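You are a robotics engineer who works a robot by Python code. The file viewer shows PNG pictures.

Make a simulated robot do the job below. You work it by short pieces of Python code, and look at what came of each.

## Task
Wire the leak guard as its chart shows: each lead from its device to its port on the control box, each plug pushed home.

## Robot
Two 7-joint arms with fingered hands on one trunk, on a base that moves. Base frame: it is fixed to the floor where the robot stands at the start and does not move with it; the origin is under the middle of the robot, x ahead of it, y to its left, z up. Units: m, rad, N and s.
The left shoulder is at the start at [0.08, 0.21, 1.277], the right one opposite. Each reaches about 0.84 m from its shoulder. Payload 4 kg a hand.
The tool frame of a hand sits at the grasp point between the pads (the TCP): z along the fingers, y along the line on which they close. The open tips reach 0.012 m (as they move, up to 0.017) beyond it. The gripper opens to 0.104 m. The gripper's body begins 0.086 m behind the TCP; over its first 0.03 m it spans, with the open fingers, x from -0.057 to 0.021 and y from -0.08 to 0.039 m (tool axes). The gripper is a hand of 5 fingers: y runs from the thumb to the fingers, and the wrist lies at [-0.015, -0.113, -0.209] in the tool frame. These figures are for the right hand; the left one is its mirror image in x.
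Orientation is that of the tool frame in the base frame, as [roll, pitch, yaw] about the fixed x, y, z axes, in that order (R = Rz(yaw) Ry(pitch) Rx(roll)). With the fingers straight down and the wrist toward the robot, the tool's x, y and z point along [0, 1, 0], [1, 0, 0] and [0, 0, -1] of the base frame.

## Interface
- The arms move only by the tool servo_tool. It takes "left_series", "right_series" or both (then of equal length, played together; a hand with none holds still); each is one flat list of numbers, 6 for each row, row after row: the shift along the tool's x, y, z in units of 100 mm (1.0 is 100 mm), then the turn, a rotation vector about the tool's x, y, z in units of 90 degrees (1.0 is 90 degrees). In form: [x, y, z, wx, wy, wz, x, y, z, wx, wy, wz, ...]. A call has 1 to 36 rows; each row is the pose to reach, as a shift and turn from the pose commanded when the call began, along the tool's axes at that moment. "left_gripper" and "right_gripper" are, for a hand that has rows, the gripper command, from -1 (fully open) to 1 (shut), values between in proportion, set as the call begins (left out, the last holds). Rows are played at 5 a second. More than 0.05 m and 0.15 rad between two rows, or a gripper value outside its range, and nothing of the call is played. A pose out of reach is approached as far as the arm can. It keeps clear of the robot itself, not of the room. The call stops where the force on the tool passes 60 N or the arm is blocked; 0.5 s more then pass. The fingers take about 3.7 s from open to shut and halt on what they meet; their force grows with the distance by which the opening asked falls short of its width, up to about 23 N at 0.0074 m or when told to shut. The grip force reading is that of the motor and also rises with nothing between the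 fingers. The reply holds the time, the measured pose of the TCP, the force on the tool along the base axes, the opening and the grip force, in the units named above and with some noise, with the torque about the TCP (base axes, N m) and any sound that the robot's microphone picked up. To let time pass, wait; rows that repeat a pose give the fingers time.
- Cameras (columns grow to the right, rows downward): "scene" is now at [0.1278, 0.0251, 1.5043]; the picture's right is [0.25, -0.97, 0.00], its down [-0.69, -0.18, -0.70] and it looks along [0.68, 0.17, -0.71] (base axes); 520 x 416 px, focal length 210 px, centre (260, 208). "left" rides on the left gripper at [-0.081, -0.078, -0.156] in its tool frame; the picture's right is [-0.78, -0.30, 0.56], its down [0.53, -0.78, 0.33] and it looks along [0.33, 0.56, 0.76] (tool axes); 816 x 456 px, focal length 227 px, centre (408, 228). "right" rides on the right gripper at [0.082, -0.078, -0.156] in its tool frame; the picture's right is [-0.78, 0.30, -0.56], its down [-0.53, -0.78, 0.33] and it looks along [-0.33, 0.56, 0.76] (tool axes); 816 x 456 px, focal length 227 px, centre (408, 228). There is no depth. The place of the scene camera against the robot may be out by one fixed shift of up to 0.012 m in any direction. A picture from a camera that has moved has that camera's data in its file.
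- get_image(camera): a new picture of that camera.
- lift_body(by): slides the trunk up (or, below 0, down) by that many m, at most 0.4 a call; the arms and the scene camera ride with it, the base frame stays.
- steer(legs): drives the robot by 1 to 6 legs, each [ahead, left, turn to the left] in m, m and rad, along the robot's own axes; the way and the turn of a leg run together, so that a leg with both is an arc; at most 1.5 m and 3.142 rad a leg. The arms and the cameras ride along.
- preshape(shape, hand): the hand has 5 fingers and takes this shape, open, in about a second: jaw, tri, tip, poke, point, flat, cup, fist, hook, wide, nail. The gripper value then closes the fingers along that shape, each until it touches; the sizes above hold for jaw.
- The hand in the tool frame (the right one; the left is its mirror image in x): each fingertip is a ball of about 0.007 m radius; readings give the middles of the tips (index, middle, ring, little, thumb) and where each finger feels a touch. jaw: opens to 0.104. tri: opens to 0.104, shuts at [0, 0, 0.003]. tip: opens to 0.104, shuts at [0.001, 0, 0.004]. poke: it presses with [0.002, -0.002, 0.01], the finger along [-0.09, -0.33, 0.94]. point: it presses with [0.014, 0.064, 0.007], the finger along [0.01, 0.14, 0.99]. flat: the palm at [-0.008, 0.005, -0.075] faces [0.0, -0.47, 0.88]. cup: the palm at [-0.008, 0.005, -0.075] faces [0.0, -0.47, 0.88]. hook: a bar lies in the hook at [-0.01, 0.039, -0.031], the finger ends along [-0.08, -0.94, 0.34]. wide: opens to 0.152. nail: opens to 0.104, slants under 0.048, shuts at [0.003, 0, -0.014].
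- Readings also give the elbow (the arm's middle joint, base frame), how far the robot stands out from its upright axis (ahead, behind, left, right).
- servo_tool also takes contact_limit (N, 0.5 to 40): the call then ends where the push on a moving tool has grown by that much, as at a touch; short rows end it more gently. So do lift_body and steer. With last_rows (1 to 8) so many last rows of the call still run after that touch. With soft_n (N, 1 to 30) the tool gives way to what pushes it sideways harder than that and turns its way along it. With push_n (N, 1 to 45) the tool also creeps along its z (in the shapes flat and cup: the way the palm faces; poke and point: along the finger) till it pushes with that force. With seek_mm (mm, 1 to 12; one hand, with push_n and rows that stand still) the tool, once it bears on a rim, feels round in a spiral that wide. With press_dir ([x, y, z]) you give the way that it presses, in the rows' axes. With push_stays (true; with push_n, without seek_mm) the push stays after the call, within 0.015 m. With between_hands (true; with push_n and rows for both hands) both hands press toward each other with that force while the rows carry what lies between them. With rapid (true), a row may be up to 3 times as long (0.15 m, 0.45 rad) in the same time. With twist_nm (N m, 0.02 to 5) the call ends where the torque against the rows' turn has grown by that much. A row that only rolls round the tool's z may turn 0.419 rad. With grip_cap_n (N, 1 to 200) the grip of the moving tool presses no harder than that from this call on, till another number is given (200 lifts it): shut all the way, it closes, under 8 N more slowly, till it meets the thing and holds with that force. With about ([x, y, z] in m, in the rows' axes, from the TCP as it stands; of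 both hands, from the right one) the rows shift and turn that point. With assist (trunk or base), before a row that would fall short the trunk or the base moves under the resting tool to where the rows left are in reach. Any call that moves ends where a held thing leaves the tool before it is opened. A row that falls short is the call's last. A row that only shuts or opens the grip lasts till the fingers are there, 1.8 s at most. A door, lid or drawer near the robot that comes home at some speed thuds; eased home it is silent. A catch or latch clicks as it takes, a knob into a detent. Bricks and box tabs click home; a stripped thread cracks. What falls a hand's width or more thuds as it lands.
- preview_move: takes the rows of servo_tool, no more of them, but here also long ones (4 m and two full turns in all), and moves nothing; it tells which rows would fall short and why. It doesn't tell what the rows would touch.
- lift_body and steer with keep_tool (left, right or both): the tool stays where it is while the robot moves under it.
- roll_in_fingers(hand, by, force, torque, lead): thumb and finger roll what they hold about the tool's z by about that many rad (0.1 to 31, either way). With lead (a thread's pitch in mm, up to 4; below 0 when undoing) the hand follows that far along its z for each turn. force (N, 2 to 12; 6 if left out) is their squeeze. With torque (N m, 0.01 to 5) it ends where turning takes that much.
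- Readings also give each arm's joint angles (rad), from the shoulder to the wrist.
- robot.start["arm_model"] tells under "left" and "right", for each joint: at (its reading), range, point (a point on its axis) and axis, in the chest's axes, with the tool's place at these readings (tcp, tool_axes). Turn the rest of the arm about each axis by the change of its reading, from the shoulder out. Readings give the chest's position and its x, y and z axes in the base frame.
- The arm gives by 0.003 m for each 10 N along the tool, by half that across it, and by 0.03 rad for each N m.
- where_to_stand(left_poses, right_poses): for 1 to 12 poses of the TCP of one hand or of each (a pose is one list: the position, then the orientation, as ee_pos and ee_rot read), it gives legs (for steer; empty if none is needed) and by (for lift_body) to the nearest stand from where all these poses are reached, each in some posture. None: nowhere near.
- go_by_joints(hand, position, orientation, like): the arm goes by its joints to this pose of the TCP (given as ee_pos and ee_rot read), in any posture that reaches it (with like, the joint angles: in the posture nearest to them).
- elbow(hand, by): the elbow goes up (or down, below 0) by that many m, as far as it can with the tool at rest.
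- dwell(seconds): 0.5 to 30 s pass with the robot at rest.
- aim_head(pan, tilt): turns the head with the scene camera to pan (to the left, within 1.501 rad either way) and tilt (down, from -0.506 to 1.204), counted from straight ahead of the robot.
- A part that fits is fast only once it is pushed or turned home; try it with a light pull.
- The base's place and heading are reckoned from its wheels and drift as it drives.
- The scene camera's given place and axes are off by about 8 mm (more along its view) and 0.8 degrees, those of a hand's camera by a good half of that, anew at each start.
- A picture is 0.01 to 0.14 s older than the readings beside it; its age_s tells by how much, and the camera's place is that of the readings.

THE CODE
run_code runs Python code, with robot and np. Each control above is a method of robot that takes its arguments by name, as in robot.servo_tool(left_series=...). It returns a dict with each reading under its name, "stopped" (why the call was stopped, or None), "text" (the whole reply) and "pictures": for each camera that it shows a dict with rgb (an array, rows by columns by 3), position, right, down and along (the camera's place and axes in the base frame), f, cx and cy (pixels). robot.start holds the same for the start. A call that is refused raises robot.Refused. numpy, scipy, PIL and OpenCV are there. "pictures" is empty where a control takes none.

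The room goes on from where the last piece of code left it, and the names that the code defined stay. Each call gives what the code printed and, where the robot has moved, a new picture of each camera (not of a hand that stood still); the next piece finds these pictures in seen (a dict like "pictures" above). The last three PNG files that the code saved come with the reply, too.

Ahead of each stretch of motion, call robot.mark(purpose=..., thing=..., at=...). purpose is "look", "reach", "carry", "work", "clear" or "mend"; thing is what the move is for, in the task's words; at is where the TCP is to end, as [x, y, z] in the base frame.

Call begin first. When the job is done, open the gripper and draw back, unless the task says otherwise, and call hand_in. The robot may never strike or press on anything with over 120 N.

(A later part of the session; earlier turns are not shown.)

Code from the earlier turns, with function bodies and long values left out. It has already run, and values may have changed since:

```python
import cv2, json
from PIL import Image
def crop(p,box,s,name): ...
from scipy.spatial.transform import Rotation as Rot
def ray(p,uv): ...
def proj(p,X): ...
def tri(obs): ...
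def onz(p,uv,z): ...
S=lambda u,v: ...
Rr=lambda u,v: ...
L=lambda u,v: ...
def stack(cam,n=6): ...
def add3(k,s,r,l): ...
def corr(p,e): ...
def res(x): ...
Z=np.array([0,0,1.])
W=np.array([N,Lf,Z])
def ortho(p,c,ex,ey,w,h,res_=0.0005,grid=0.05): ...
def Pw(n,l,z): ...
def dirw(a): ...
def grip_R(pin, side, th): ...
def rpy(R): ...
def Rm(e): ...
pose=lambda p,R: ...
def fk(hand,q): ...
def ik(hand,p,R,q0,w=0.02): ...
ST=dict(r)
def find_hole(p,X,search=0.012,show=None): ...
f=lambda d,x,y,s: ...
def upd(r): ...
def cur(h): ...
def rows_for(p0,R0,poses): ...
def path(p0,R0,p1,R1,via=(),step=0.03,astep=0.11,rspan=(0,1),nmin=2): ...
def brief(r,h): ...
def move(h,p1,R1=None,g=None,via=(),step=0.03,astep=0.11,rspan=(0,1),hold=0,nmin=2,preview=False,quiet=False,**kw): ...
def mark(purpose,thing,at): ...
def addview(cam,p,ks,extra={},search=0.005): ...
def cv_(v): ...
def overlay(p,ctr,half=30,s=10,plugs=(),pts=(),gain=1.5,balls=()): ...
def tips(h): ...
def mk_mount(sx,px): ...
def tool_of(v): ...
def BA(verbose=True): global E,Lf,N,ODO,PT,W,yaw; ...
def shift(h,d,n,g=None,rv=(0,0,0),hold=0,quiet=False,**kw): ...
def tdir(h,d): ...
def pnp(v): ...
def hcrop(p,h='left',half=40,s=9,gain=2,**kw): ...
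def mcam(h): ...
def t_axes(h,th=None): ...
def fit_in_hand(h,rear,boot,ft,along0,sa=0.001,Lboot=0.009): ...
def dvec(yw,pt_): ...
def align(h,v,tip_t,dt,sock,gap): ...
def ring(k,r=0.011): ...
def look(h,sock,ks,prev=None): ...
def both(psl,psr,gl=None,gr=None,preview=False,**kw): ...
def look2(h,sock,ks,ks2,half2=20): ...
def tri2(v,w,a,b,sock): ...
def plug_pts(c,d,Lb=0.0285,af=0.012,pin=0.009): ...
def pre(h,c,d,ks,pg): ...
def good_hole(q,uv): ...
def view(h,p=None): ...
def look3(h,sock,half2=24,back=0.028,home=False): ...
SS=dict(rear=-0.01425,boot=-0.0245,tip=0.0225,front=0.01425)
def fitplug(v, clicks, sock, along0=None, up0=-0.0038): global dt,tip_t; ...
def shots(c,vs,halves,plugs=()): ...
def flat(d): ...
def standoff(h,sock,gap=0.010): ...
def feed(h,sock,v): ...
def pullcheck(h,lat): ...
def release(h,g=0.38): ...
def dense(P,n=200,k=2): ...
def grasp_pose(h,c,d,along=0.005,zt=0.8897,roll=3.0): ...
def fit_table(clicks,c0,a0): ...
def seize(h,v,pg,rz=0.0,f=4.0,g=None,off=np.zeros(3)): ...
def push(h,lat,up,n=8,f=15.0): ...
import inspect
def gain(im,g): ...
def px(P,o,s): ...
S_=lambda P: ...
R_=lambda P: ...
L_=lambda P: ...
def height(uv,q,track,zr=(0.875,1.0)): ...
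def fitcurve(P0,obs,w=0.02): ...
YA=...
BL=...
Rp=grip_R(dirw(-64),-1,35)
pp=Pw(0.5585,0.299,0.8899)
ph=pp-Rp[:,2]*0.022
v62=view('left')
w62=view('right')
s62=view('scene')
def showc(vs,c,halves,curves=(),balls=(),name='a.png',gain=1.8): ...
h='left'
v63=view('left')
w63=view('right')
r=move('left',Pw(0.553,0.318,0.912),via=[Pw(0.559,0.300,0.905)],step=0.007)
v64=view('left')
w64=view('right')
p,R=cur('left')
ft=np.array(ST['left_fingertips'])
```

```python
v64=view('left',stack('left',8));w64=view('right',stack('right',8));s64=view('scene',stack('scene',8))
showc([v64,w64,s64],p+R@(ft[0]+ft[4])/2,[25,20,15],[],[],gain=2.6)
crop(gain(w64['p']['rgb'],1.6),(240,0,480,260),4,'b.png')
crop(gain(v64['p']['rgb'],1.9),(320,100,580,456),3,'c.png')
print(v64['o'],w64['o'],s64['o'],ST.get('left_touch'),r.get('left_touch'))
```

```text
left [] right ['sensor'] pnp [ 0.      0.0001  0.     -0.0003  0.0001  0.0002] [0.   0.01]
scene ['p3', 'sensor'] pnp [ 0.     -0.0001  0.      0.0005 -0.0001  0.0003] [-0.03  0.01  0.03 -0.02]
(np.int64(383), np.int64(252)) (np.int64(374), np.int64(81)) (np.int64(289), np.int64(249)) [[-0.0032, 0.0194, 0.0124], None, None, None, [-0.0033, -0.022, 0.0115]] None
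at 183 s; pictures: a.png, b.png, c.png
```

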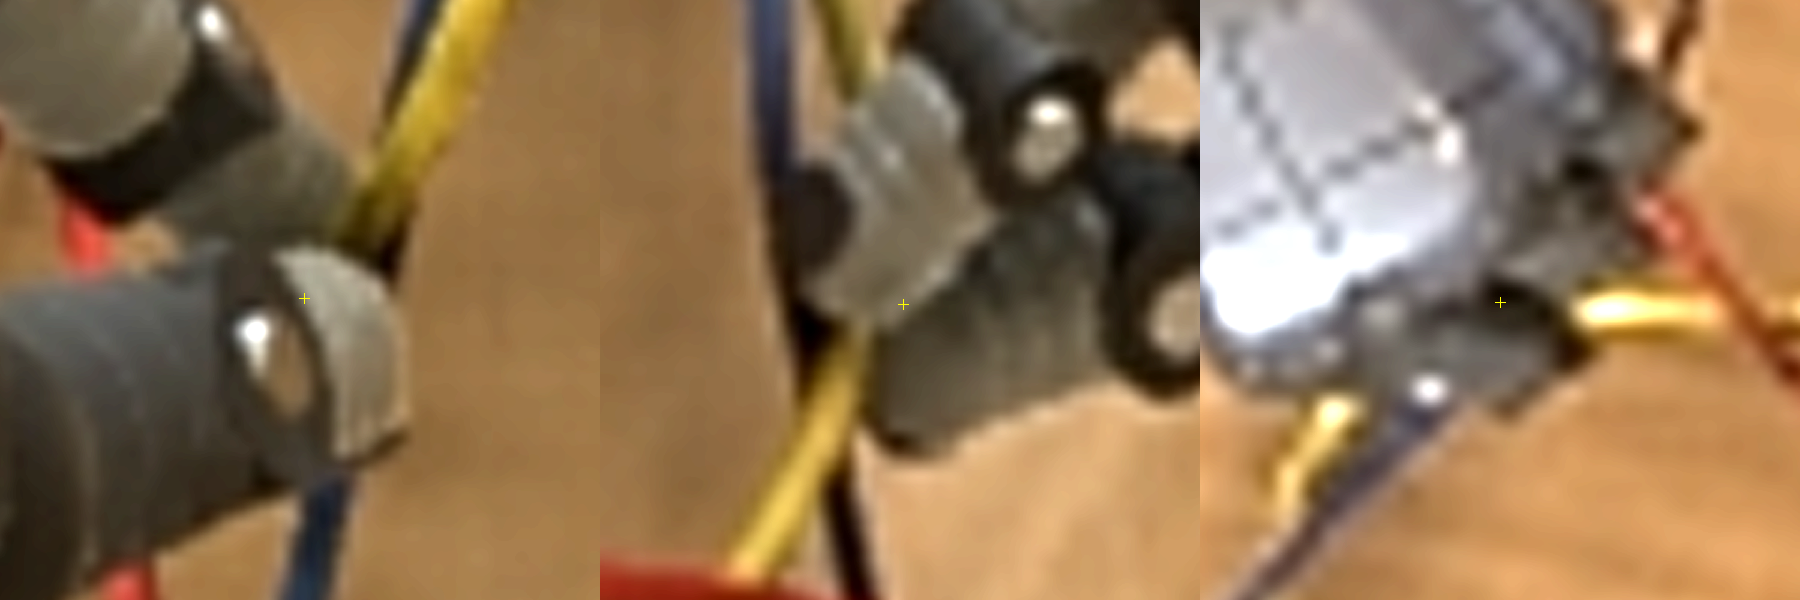

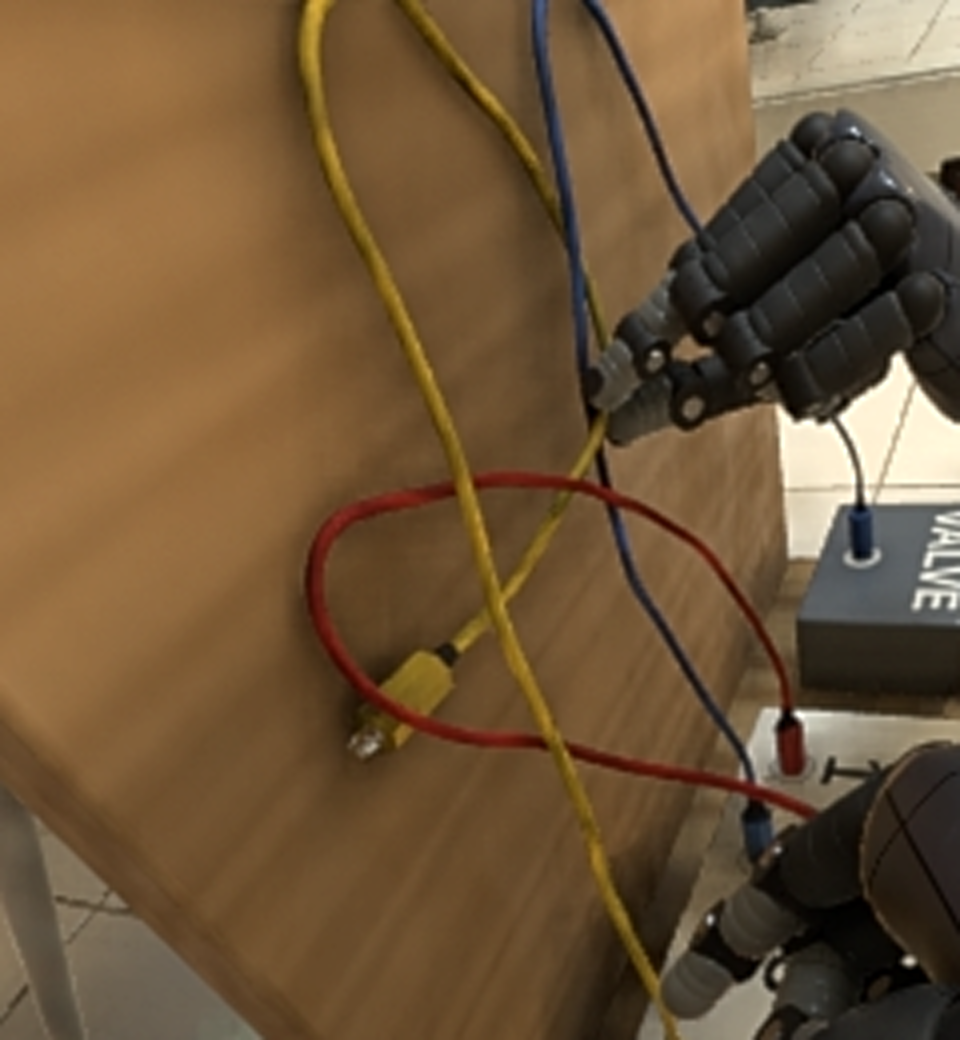

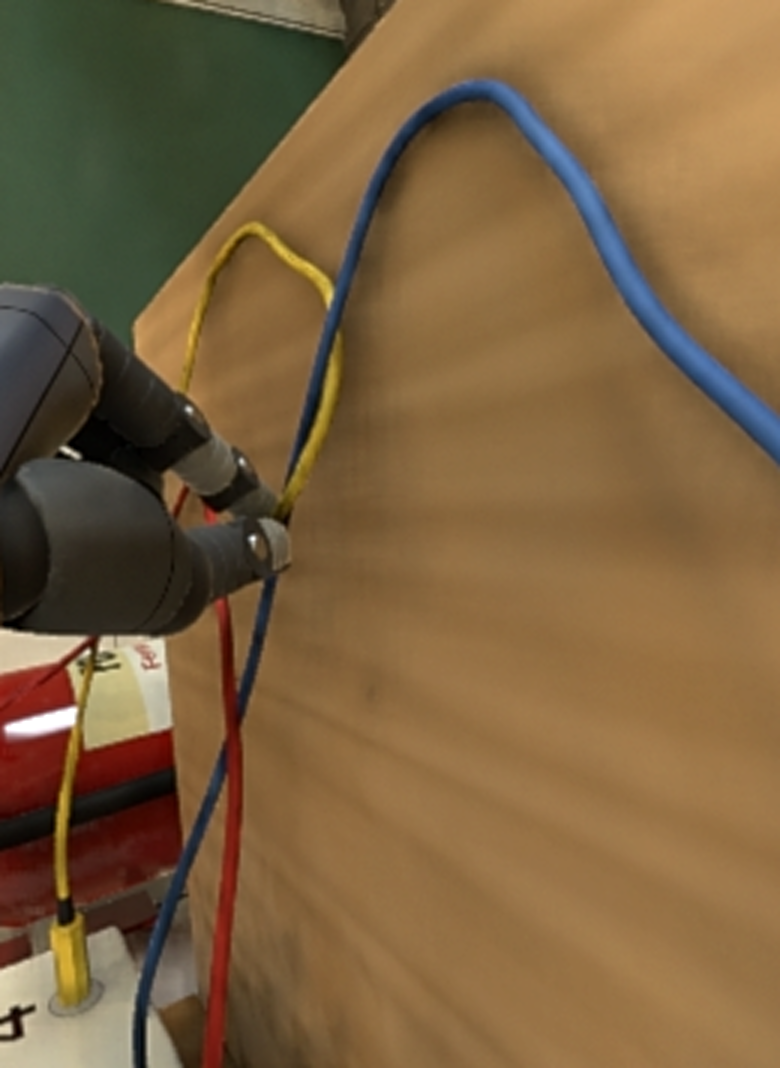

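```python
qs,qr,ql=cv_(s64),cv_(w64),cv_(v64)
R_=lambda P:px(P,(240,0),4); L_=lambda P:px(P,(320,100),3)
br=R_([(757,805),(735,755),(690,675),(640,595),(620,545),(605,480),(590,410),(582,340),(572,240),(555,150),(543,60),(540,0)])
bl=L_([(140,1060),(145,990),(180,890),(215,790),(245,710),(262,620),(270,585),(295,465),(320,380),(340,300),(365,215),(400,140)])
yr=R_([(455,648),(490,615),(530,560),(560,505),(585,460),(600,420),(603,340),(590,290),(560,225),(535,170),(495,110),(450,60),(405,0)])
yl=L_([(283,510),(305,470),(325,420),(335,360),(332,310),(315,272),(280,248)])
crop(gain(s64['p']['rgb'],1.3),(260,190,390,320),8,'a.png')
bs=px([(245,410),(150,500),(55,595)],s64['o'],20);ysn=px([(400,312),(500,315),(590,315),(130,410),(85,490)],s64['o'],20)
BL2=fitcurve([(0.7028,0.2823,0.947),(0.655,0.28,0.9295),(0.6195,0.285,0.91),(0.585,0.30,0.90),(0.531,0.33,0.898),(0.475,0.37,0.89)],[(qs,bs),(qr,br),(ql,bl)])
YA2=fitcurve([(0.567,0.205,0.8865),(0.567,0.25,0.89),(0.56,0.30,0.90),(0.54,0.336,0.90),(0.498,0.35,0.89),(0.455,0.31,0.882)],[(qs,ysn),(qr,yr),(ql,yl)])
pt,Rt=tool_of(v64);b0,b4=W@(pt+Rt@ft[0]),W@(pt+Rt@ft[4]);print(b0,b4)
print(BL2[::20]);print(YA2[::20])
for C in (BL2,YA2):
    for b in (b0,b4,(b0+b4)/2):
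        d=np.linalg.norm(C-b,axis=1);print(d.min().round(4),C[d.argmin()]-b)
```

```text
rms 0.5499399051808042
rms 0.49933776867288204
[0.5479 0.3135 0.9064] [0.5597 0.3184 0.9077]
[[0.7026 0.2779 0.9487]
 [0.6847 0.279  0.9464]
 [0.6682 0.2806 0.9405]
 [0.6528 0.2827 0.9326]
 [0.6377 0.2853 0.9239]
 [0.6225 0.2886 0.9158]
 [0.6066 0.2925 0.9095]
 [0.5903 0.2974 0.9051]
 [0.5741 0.3034 0.9017]
 [0.5583 0.3105 0.899 ]
 [0.5429 0.3185 0.8966]
 [0.5278 0.3274 0.8945]
 [0.513  0.3368 0.8923]
 [0.4986 0.3466 0.8899]
 [0.4845 0.3566 0.8871]]
[[0.5721 0.2044 0.8922]
 [0.5759 0.2208 0.8902]
 [0.5769 0.2361 0.8908]
 [0.5754 0.2507 0.8931]
 [0.572  0.265  0.8963]
 [0.5672 0.2792 0.8994]
 [0.5614 0.2939 0.9017]
 [0.5551 0.3092 0.9023]
 [0.5478 0.3236 0.901 ]
 [0.5382 0.3349 0.8981]
 [0.5254 0.3406 0.8938]
 [0.5102 0.3406 0.889 ]
 [0.4943 0.3361 0.8845]
 [0.4796 0.328  0.8813]
 [0.4676 0.3173 0.8805]]
0.009 [ 0.0019  0.0013 -0.0087]
0.0118 [-0.0022 -0.0076 -0.0088]
0.0093 [-0.0002 -0.0032 -0.0088]
0.0065 [ 0.0045  0.0017 -0.0044]
0.0098 [-0.007  -0.004  -0.0056]
0.0053 [-0.0014 -0.0008 -0.005 ]
at 183 s; pictures: a.png
```

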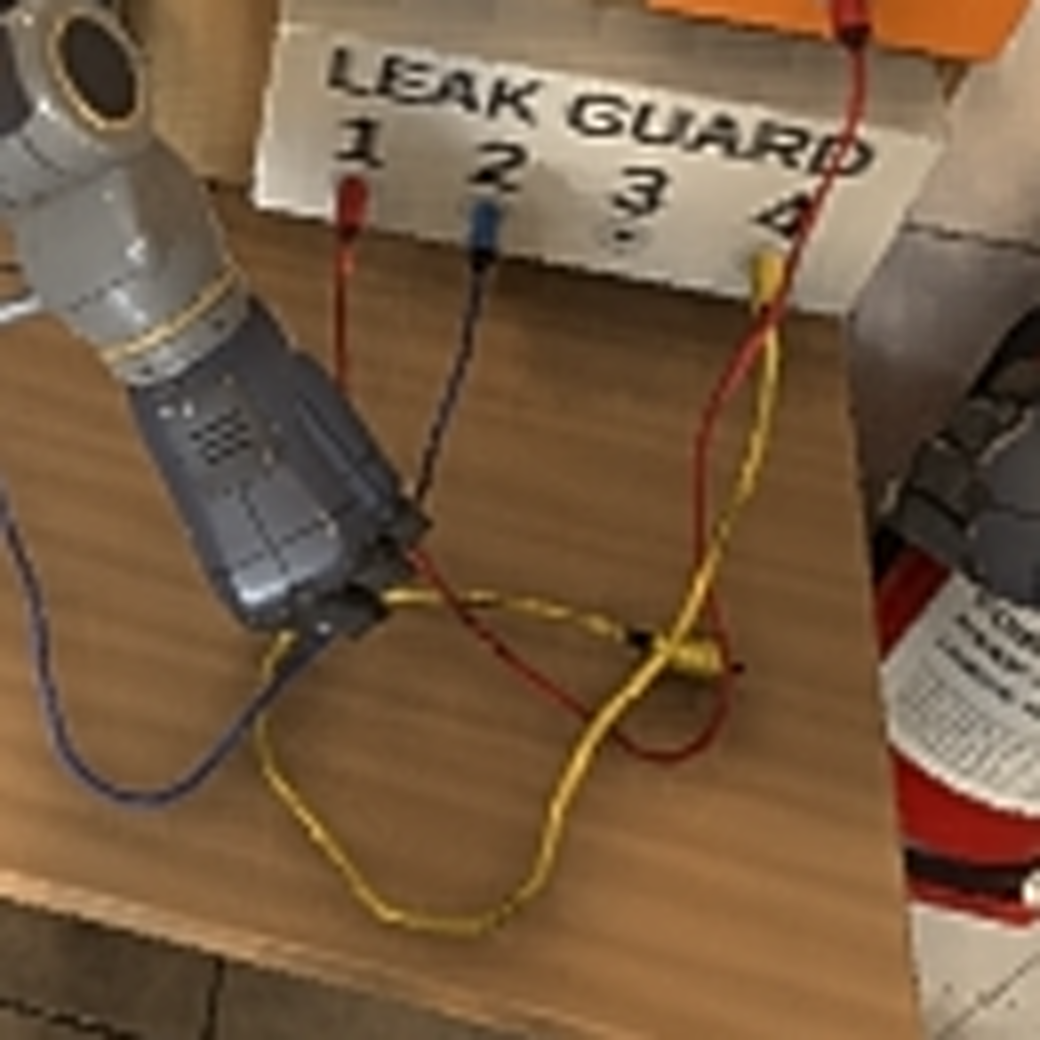

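```python
r=move('left',Pw(0.555,0.40,0.925),grip_R(dirw(-58),-1,35),step=0.012,contact_limit=2.0)
v65=view('left');w65=view('right');s65=view('scene')
crop(gain(s65['p']['rgb'],1.3),(240,190,370,320),7,'a.png')
crop(gain(w65['p']['rgb'],1.6),(240,0,500,260),4,'b.png')
crop(gain(v65['p']['rgb'],1.9),(320,60,620,456),2.5,'c.png')
```

```text
clock: 186.8
left_ee_pos: [0.6364, 0.25, 0.9246]
left_ee_rot: [-3.139, -0.617, -1.269]
left_force: [0.0, -0.2, -0.5]
left_moment: [-0.02, -0.02, 0.01]
left_width: 0.0001
left_grip_force: 23.5
left_shape: tip
left_fingertips: [[-0.001, 0.0058, 0.0053], [0.008, -0.0024, -0.0588], [0.0244, -0.0043, -0.0658], [0.037, -0.0051, -0.0695], [0.0004, -0.007, 0.0047]]
left_joint angles: [0.452, 1.522, -2.22, 1.176, -0.279, 0.979, 0.358]
left_elbow: [0.5767, 0.5895, 1.283]
left joints allow a turn about the tool's z of: [3.142, -4.363]
robot x, y, heading: [0.1575, 0.334, -0.246]
chest position: [0.1606, 0.3283, 1.2832]
panel pos [0.5541 0.4007 0.9246] F [ 0.0498 -0.1937 -0.5   ] stopped None
left ['p3'] pnp [ 0.0002 -0.0004  0.0003  0.0031  0.0009 -0.0002] [ 0.02 -0.03]
right ['sensor'] pnp [ 0.     -0.0001 -0.      0.0003  0.0002 -0.0001] [ 0.   -0.01]
scene ['p3', 'sensor'] pnp [-0.     -0.0001 -0.      0.0006 -0.0001 -0.    ] [-0.    0.   -0.   -0.02]
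at 187 s; pictures: scene, left, a.png, b.png, c.png
```

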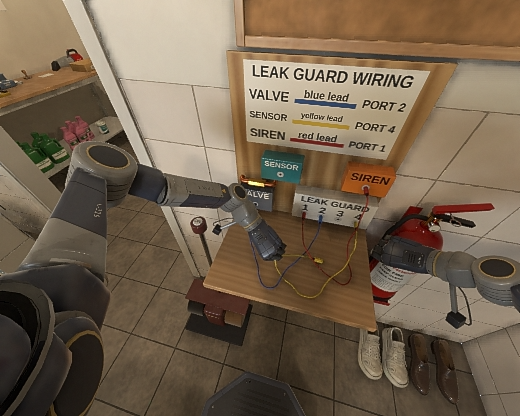

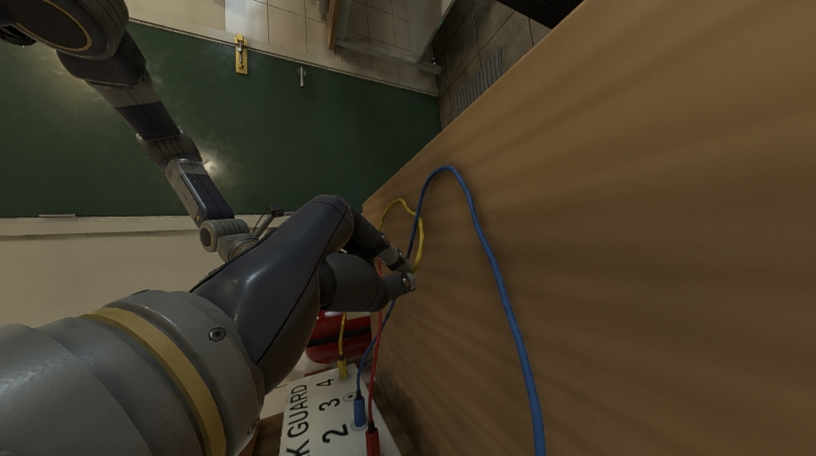

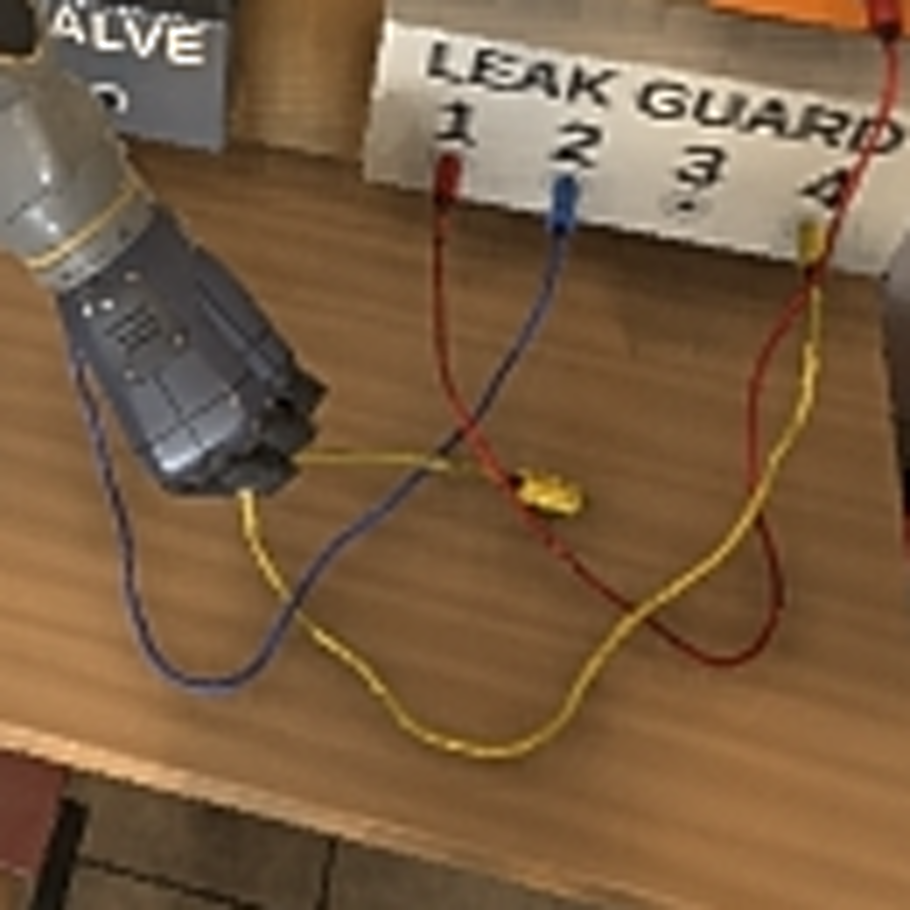

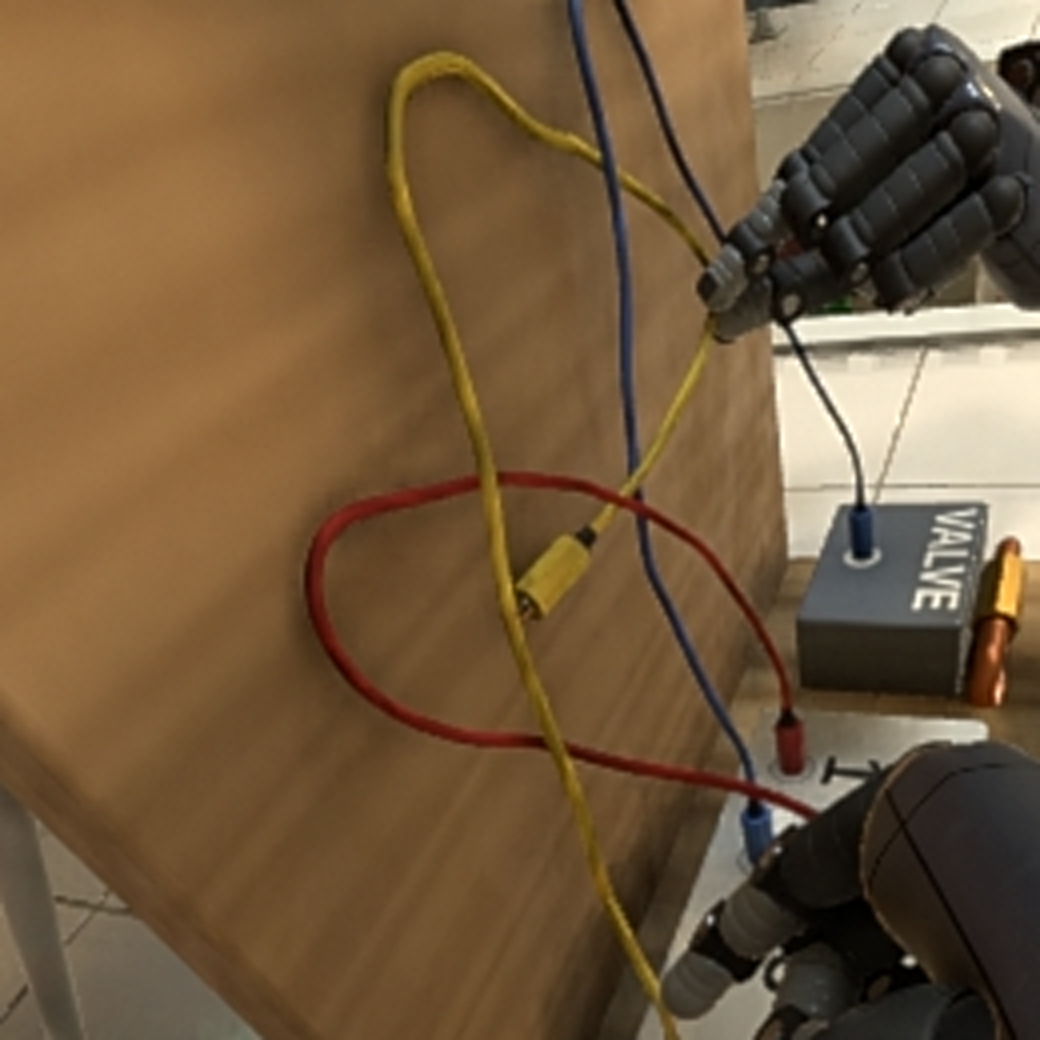

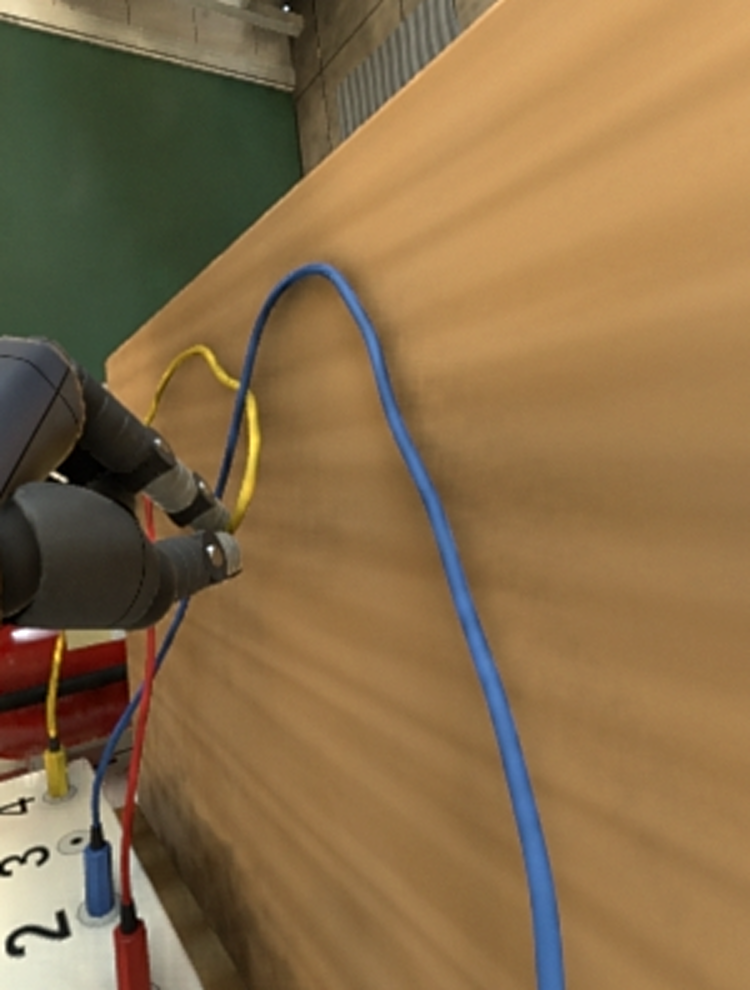

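```python
mark('carry','yellow lead',Pw(0.52,0.45,0.975))
r=move('left',Pw(0.52,0.45,0.975),grip_R(dirw(-47),-1,35),via=[Pw(0.53,0.455,0.925)],step=0.012,contact_limit=2.5)
v66=view('left');w66=view('right');s66=view('scene')
crop(gain(s66['p']['rgb'],1.3),(230,190,360,320),7,'a.png')
crop(gain(w66['p']['rgb'],1.6),(260,0,520,260),4,'b.png')
crop(gain(v66['p']['rgb'],1.9),(320,60,620,456),2.5,'c.png')
```

```text
clock: 190.9
left_ee_pos: [0.6149, 0.3064, 0.9754]
left_ee_rot: [3.135, -0.608, -1.069]
left_force: [-0.7, -0.3, -0.2]
left_moment: [0.01, -0.01, -0.03]
left_width: 0.0001
left_grip_force: 23.3
left_shape: tip
left_fingertips: [[-0.001, 0.0058, 0.0053], [0.008, -0.0024, -0.0588], [0.0244, -0.0043, -0.0658], [0.037, -0.0051, -0.0695], [0.0004, -0.007, 0.0047]]
left_joint angles: [0.721, 1.705, -2.211, 1.545, -0.244, 0.796, 0.466]
left_elbow: [0.5424, 0.665, 1.3343]
left joints allow a turn about the tool's z of: [0.873, -4.363]
robot x, y, heading: [0.1575, 0.334, -0.246]
chest position: [0.1602, 0.3287, 1.2833]
panel pos [0.5192 0.4499 0.9754] F [-0.6032 -0.4649 -0.2   ] stopped None
left ['p3'] pnp [ 0.0005  0.      0.0001 -0.      0.0025 -0.0011] [0.05 0.  ]
right ['sensor'] pnp [ 0.0001 -0.0001 -0.      0.0003  0.0003 -0.0001] [ 0.01 -0.01]
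scene ['p3', 'sensor'] pnp [-0.     -0.0001 -0.      0.0006 -0.0002 -0.0001] [ 0.   -0.   -0.01 -0.02]
at 191 s; pictures: scene, left, a.png, b.png, c.png
```

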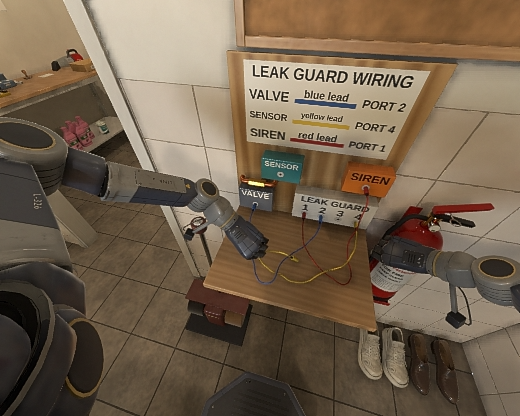

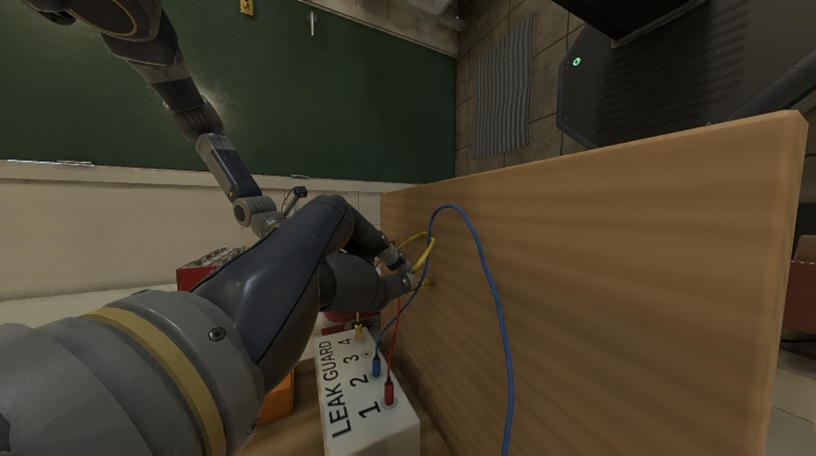

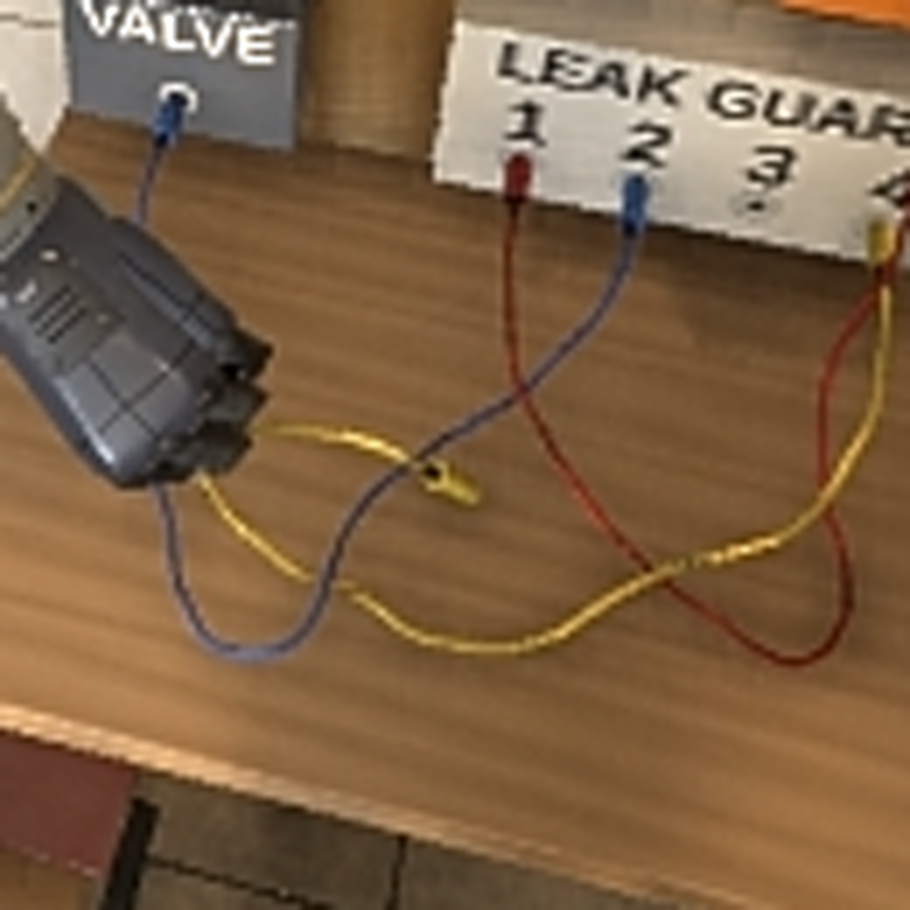

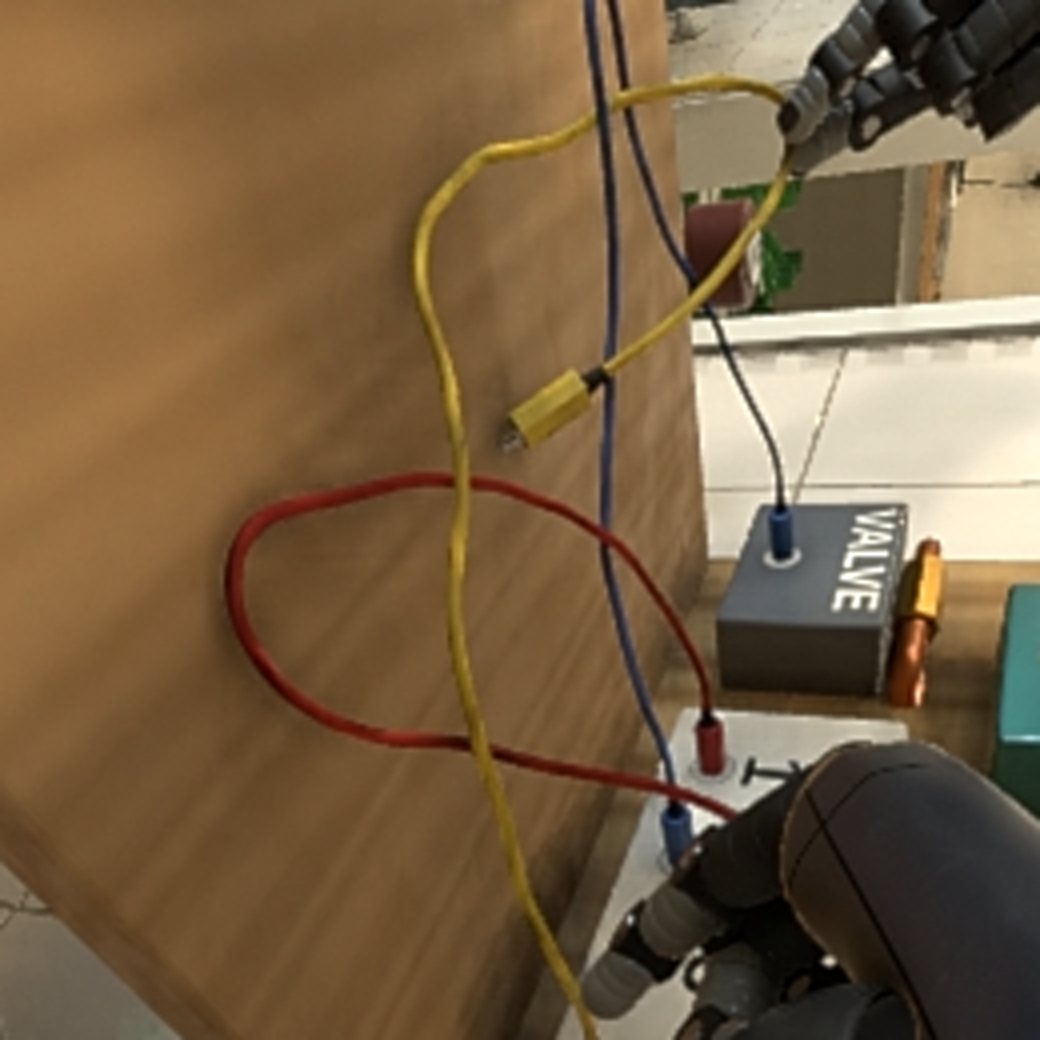

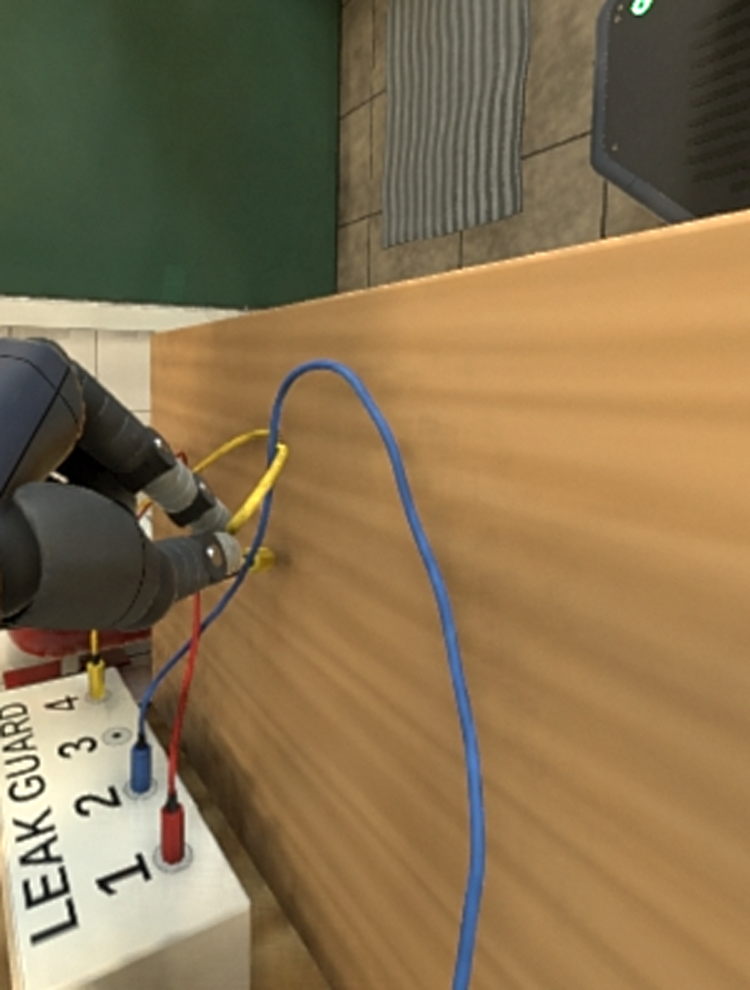

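```python
v66=view('left',stack('left',6));w66=view('right',stack('right',6));s66=view('scene',stack('scene',8))
qs,qr,ql=cv_(s66),cv_(w66),cv_(v66)
S_=lambda P:px(P,(230,190),7);R_=lambda P:px(P,(260,0),4); L_=lambda P:px(P,(320,60),2.5)
A,e=tri([(qs,S_((437,478))),(qr,R_((582,386)))]);B,e2=tri([(qs,S_((473,497))),(qr,R_((517,430)))]);print(W@A,e,W@B,e2,np.linalg.norm(A-B))
c=(A+B)/2;d=(B-A)/np.linalg.norm(B-A)
shots(c,[w66,s66,v66],[20,15,20],[(c,d)])
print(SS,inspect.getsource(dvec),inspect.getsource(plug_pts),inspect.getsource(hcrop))
```

```text
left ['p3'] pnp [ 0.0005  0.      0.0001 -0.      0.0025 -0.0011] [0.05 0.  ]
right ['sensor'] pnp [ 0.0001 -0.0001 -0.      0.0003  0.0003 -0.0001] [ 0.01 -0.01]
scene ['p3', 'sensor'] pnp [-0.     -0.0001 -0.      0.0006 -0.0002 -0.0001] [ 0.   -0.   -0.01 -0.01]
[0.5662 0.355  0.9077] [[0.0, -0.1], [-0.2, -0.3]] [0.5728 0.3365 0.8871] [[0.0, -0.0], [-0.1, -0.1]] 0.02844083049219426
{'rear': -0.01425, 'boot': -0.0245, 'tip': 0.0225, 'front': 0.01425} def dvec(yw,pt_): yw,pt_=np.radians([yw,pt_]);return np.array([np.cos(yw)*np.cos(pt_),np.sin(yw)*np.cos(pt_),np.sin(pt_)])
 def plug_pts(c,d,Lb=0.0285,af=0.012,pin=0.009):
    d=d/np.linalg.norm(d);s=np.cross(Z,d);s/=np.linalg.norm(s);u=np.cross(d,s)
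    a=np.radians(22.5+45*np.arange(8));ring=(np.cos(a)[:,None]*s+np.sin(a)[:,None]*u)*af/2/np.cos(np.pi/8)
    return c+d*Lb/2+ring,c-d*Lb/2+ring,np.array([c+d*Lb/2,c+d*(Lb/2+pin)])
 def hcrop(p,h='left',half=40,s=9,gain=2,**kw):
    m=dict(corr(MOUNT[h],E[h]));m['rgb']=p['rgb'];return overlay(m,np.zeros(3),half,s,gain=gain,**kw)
at 191 s; pictures: a.png
```

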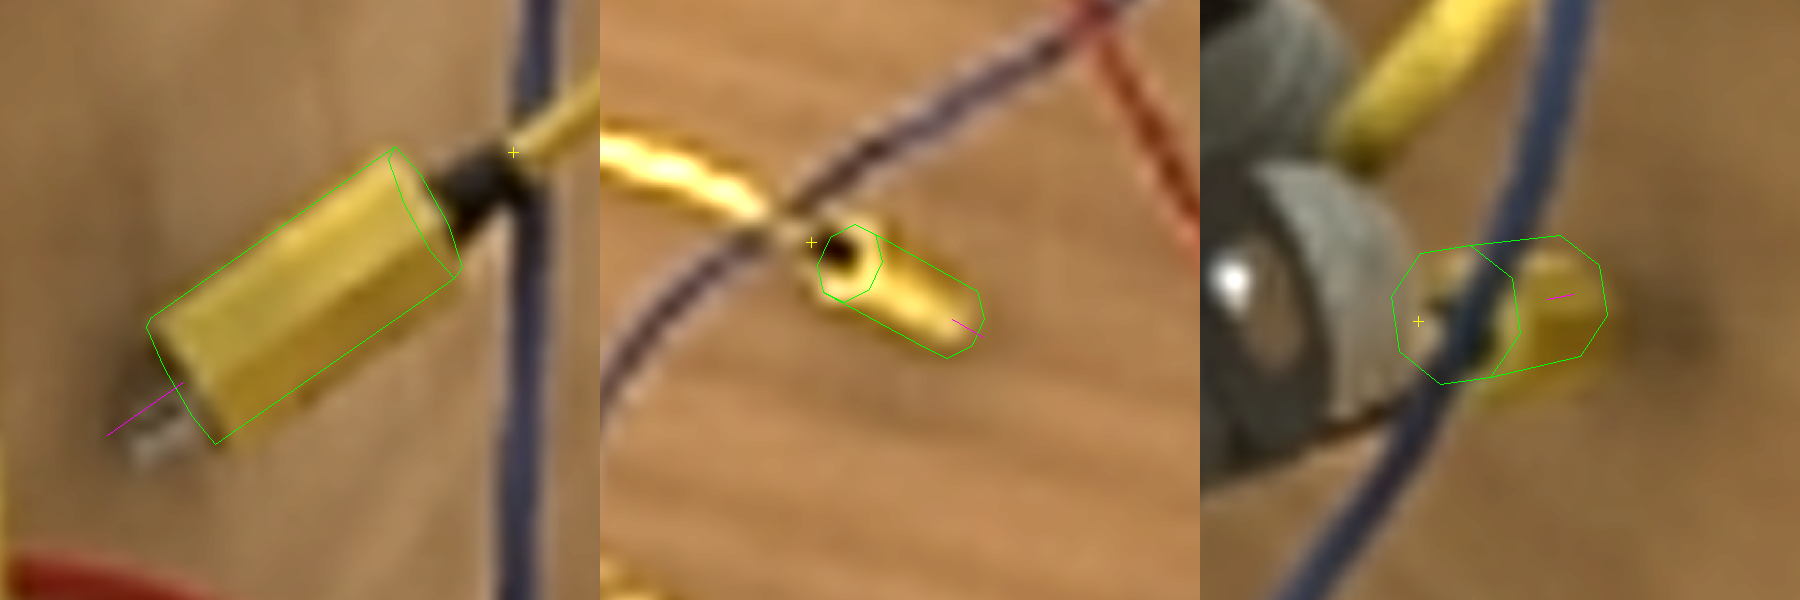

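```python
def seg(a,b,ra,rb,n=4): return [list(np.array(a)+(np.array(b)-a)*t)+[ra+(rb-ra)*t] for t in np.linspace(0,1,n)]
def handmodel(h,o=0.02):
    S=seg((0,o,0.004),(0.003,o+0.02,-0.045),0.009,0.011)+seg((0.003,o+0.02,-0.045),(0.008,0.028,-0.095),0.011,0.016)
    S+=seg((0,-o,0.003),(0.003,-o-0.02,-0.04),0.009,0.014)+seg((0.003,-o-0.02,-0.04),(0,-0.04,-0.09),0.014,0.022)
    for x in(-0.012,-0.03,-0.046):S+=seg((x,0.028,-0.05),(x,0.028,-0.095),0.012,0.014,3)+[[x*0.8,-0.002,-0.052,0.012]]
    S+=seg((-0.017,0.0,-0.105),(-0.015,-0.08,-0.175),0.038,0.04)+[[-0.015,-0.113,-0.209,0.05]]
    S+=[[0.088,-0.086,-0.167,0.028]]+seg((0.082,-0.09,-0.17),(0.02,-0.09,-0.185),0.008,0.008,3)
    S=np.array(S)
    if h=='left':S[:,0]*=-1
    return S
HM={'right':handmodel('right'),'left':handmodel('left',0.007)}
def world(h,p,R): S=HM[h];return p+S[:,:3]@R.T,S[:,3]
def clear2(pl,Rl,pr,Rr):
    a,ra=world('left',pl,Rl);b,rb=world('right',pr,Rr);D=np.linalg.norm(a[:,None]-b[None],axis=2)-ra[:,None]-rb[None];i,j=np.unravel_index(D.argmin(),D.shape);return round(D.min(),3),int(i),int(j)
def air_pose(c,d,roll,th=46,along=0.0045,up=-0.0022):
    y=np.cross(Z,d);y/=np.linalg.norm(y);y=Rot.from_rotvec(d*np.radians(roll)).apply(y);u=np.cross(d,y);t=np.radians(th);z=d*np.sin(t)-u*np.cos(t)
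    return c-d*along-u*up,np.array([np.cross(y,z),y,z]).T
pl,Rl=cur('left');print(len(HM['left']))
for roll in range(-30,121,15):
    p,R=air_pose(c,d,roll);b,rb=world('right',p,R)
    print(roll,clear2(pl,Rl,p,R),'wrist',W@(p+R@[-0.015,-0.113,-0.209]),'cam',W@(p+R@[0.082,-0.078,-0.156]),'low',(b[:,2]-rb).min().round(3))
im=cv2.resize(gain(s66['p']['rgb'],1.2),None,fx=3,fy=3,interpolation=cv2.INTER_CUBIC)
for h in('left','right'):
    for X,rr_ in zip(*world(h,*cur(h))):cv2.circle(im,tuple(int(a) for a in proj(qs,X)*3),int(rr_/((X-qs['position'])@qs['along'])*qs['f']*3),(0,255,0),1)
Image.fromarray(im[400:1100,400:]).save('a.png')
```

```text
37
-30 (np.float64(0.015), 25, 33) wrist [0.5653 0.3018 1.1355] cam [0.5101 0.3878 1.0807] low 0.882
-15 (np.float64(0.009), 25, 33) wrist [0.516  0.2929 1.1276] cam [0.4877 0.3903 1.0713] low 0.886
0 (np.float64(0.01), 25, 33) wrist [0.468  0.2941 1.1111] cam [0.4682 0.3974 1.0585] low 0.889
15 (np.float64(0.014), 21, 33) wrist [0.4247 0.3051 1.0872] cam [0.4528 0.4087 1.0434] low 0.887
30 (np.float64(0.009), 6, 33) wrist [0.3889 0.3253 1.0574] cam [0.4425 0.4235 1.0268] low 0.883
45 (np.float64(0.005), 6, 33) wrist [0.3631 0.3534 1.0238] cam [0.4382 0.4406 1.01  ] low 0.88
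60 (np.float64(0.009), 6, 33) wrist [0.3491 0.3873 0.9888] cam [0.4401 0.459  0.994 ] low 0.878
75 (np.float64(0.019), 5, 33) wrist [0.3479 0.4248 0.9546] cam [0.448  0.4773 0.98  ] low 0.877
90 (np.float64(0.031), 5, 33) wrist [0.3594 0.4633 0.9236] cam [0.4615 0.4945 0.969 ] low 0.874
105 (np.float64(0.031), 11, 33) wrist [0.383  0.5002 0.898 ] cam [0.4795 0.5091 0.9616] low 0.848
120 (np.float64(0.028), 11, 33) wrist [0.417  0.533  0.8794] cam [0.501  0.5204 0.9583] low 0.829
at 191 s; pictures: a.png
```

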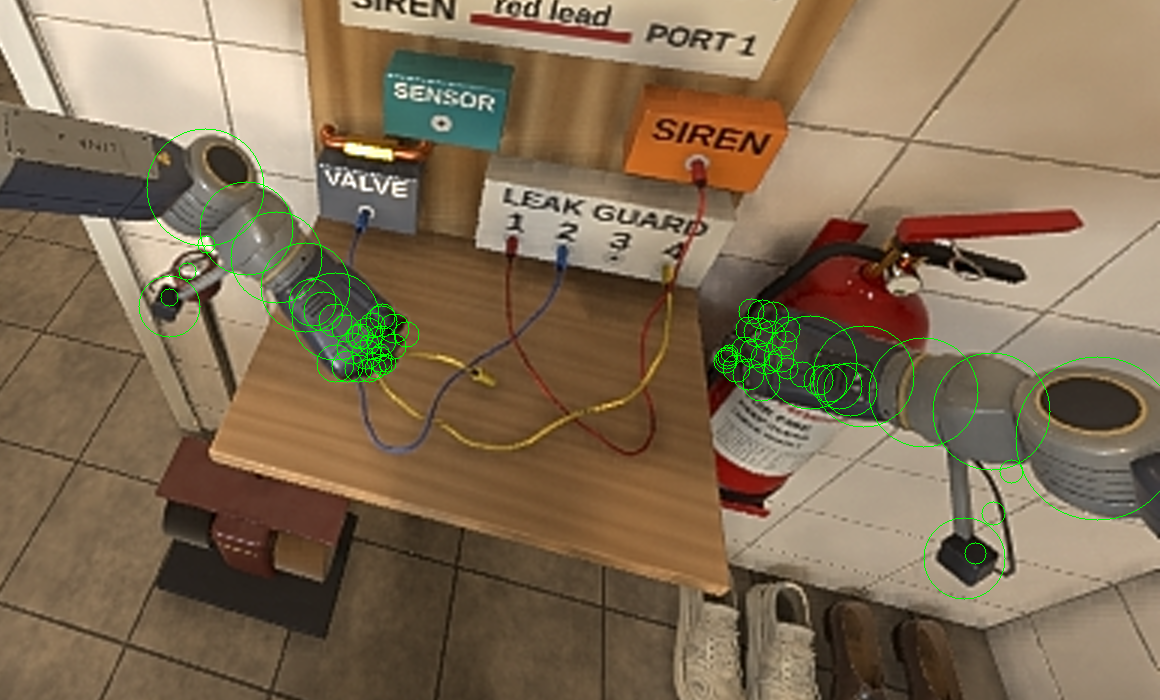

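```python
RED=dense([(0.70,0.181,1.102),(0.655,0.188,1.075),(0.628,0.197,1.025),(0.6188,0.1999,0.9925),(0.6056,0.1971,0.959),(0.5878,0.1864,0.9265),(0.573,0.1727,0.904),(0.537,0.176,0.883),(0.5417,0.2396,0.8955),(0.5683,0.2843,0.907),(0.614,0.3254,0.9265),(0.6577,0.3369,0.9425),(0.7035,0.3412,0.949)])@W
YB=dense([(0.70,0.162,0.948),(0.636,0.166,0.94),(0.59,0.2,0.925),(0.555,0.26,0.91),(0.50,0.31,0.885)])@W
def cclear(h,p,R,C):
    a,ra=world(h,p,R);return round(float((np.linalg.norm(a[:,None]-C[None],axis=2)-ra[:,None]).min()),3)
pl1,Rl1=Pw(0.515,0.428,1.02),grip_R(dirw(-68),-1,40)
cg,dg=Pw(0.535,0.33,0.928),W.T@dvec(-78,-55)
pr1,Rr1=air_pose(cg,dg,0);pr1=pr1+Pw(-0.003,-0.04,0.04)
psl=path(*cur('left'),pl1,Rl1,step=0.01,astep=0.06)
psr=path(*cur('right'),pr1,Rr1,via=[Pw(0.50,0.11,1.02),Pw(0.515,0.24,1.02)],step=0.025,astep=0.11)
print(len(psl),len(psr))
for i,(p,R) in enumerate(psr):
    print(W@p,cclear('right',p,R,RED),cclear('right',p,R,YB),clear2(*psl[min(i,len(psl)-1)],p,R),W@(p+R@[-0.015,-0.113,-0.209]))
print('at grasp',clear2(pl1,Rl1,*air_pose(cg,dg,0)))
both(psl,psr+path(pr1,Rr1,*air_pose(cg,dg,0)),preview=True);print(ST['right_joint angles'],ST['right_elbow'])
print([(j['range']) for j in robot.start['arm_model']['right']['joints']] if 'joints' in robot.start['arm_model']['right'] else robot.start['arm_model']['right'].keys())
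```

```text
9 20
[0.5951 0.1027 0.9882] 0.064 0.064 (np.float64(0.264), 24, 6) [ 0.4604 -0.0083  1.1501]
[0.5864 0.1043 0.9911] 0.068 0.069 (np.float64(0.259), 24, 6) [ 0.4514 -0.0047  1.1541]
[0.5765 0.1071 0.9945] 0.072 0.074 (np.float64(0.253), 24, 6) [0.4411 0.0008 1.1589]
[0.566  0.1117 0.9981] 0.073 0.079 (np.float64(0.246), 24, 6) [0.4304 0.0084 1.1643]
[0.5557 0.1183 1.0016] 0.074 0.084 (np.float64(0.237), 24, 6) [0.4202 0.0183 1.1698]
[0.5462 0.127  1.0047] 0.075 0.088 (np.float64(0.226), 24, 6) [0.4111 0.0306 1.1754]
[0.5379 0.1378 1.0073] 0.075 0.091 (np.float64(0.214), 24, 7) [0.4036 0.0451 1.1807]
[0.531  0.1505 1.0091] 0.075 0.092 (np.float64(0.201), 24, 7) [0.3981 0.0616 1.1854]
[0.5258 0.1649 1.01  ] 0.075 0.092 (np.float64(0.187), 24, 7) [0.3947 0.0795 1.1894]
[0.5223 0.1803 1.0099] 0.075 0.091 (np.float64(0.174), 24, 7) [0.3934 0.0982 1.1924]
[0.5203 0.1964 1.0087] 0.072 0.089 (np.float64(0.161), 24, 7) [0.3941 0.1172 1.1944]
[0.5197 0.2124 1.0065] 0.068 0.086 (np.float64(0.149), 24, 7) [0.3965 0.1358 1.1952]
[0.5202 0.2278 1.0033] 0.065 0.083 (np.float64(0.139), 24, 7) [0.4003 0.1533 1.195 ]
[0.5215 0.242  0.9993] 0.063 0.079 (np.float64(0.13), 24, 7) [0.4049 0.1692 1.1937]
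[0.5233 0.2548 0.9947] 0.061 0.074 (np.float64(0.123), 24, 7) [0.4101 0.1832 1.1915]
[0.5253 0.2658 0.9897] 0.06 0.07 (np.float64(0.116), 25, 33) [0.4154 0.1951 1.1887]
[0.5273 0.2749 0.9847] 0.059 0.066 (np.float64(0.102), 25, 33) [0.4204 0.2046 1.1855]
[0.5292 0.282  0.9801] 0.058 0.063 (np.float64(0.091), 25, 33) [0.4249 0.212  1.1823]
[0.5307 0.2873 0.976 ] 0.058 0.06 (np.float64(0.082), 25, 33) [0.4285 0.2173 1.1793]
[0.5318 0.2908 0.9729] 0.055 0.059 (np.float64(0.076), 25, 33) [0.4312 0.2208 1.177 ]
at grasp (np.float64(0.031), 24, 33)
22 every row is in reach
left fingertips at the last pose, as now bent (base frame): [[0.601, 0.282, 1.015], [0.604, 0.317, 1.07], [0.607, 0.309, 1.086], [0.609, 0.302, 1.097], [0.614, 0.284, 1.016]]
right fingertips at the last pose, as now bent (base frame): [[0.623, 0.187, 0.929], [0.594, 0.172, 0.978], [0.591, 0.155, 0.984], [0.589, 0.143, 0.988], [0.575, 0.189, 0.93]]
[1.258, 1.538, -2.047, 1.658, -0.588, 0.36, 0.857] [0.186, -0.194, 1.2852]
dict_keys(['at', 'range', 'point', 'axis', 'slides', 'tcp', 'tool_axes'])
at 191 s; pictures: scene
```

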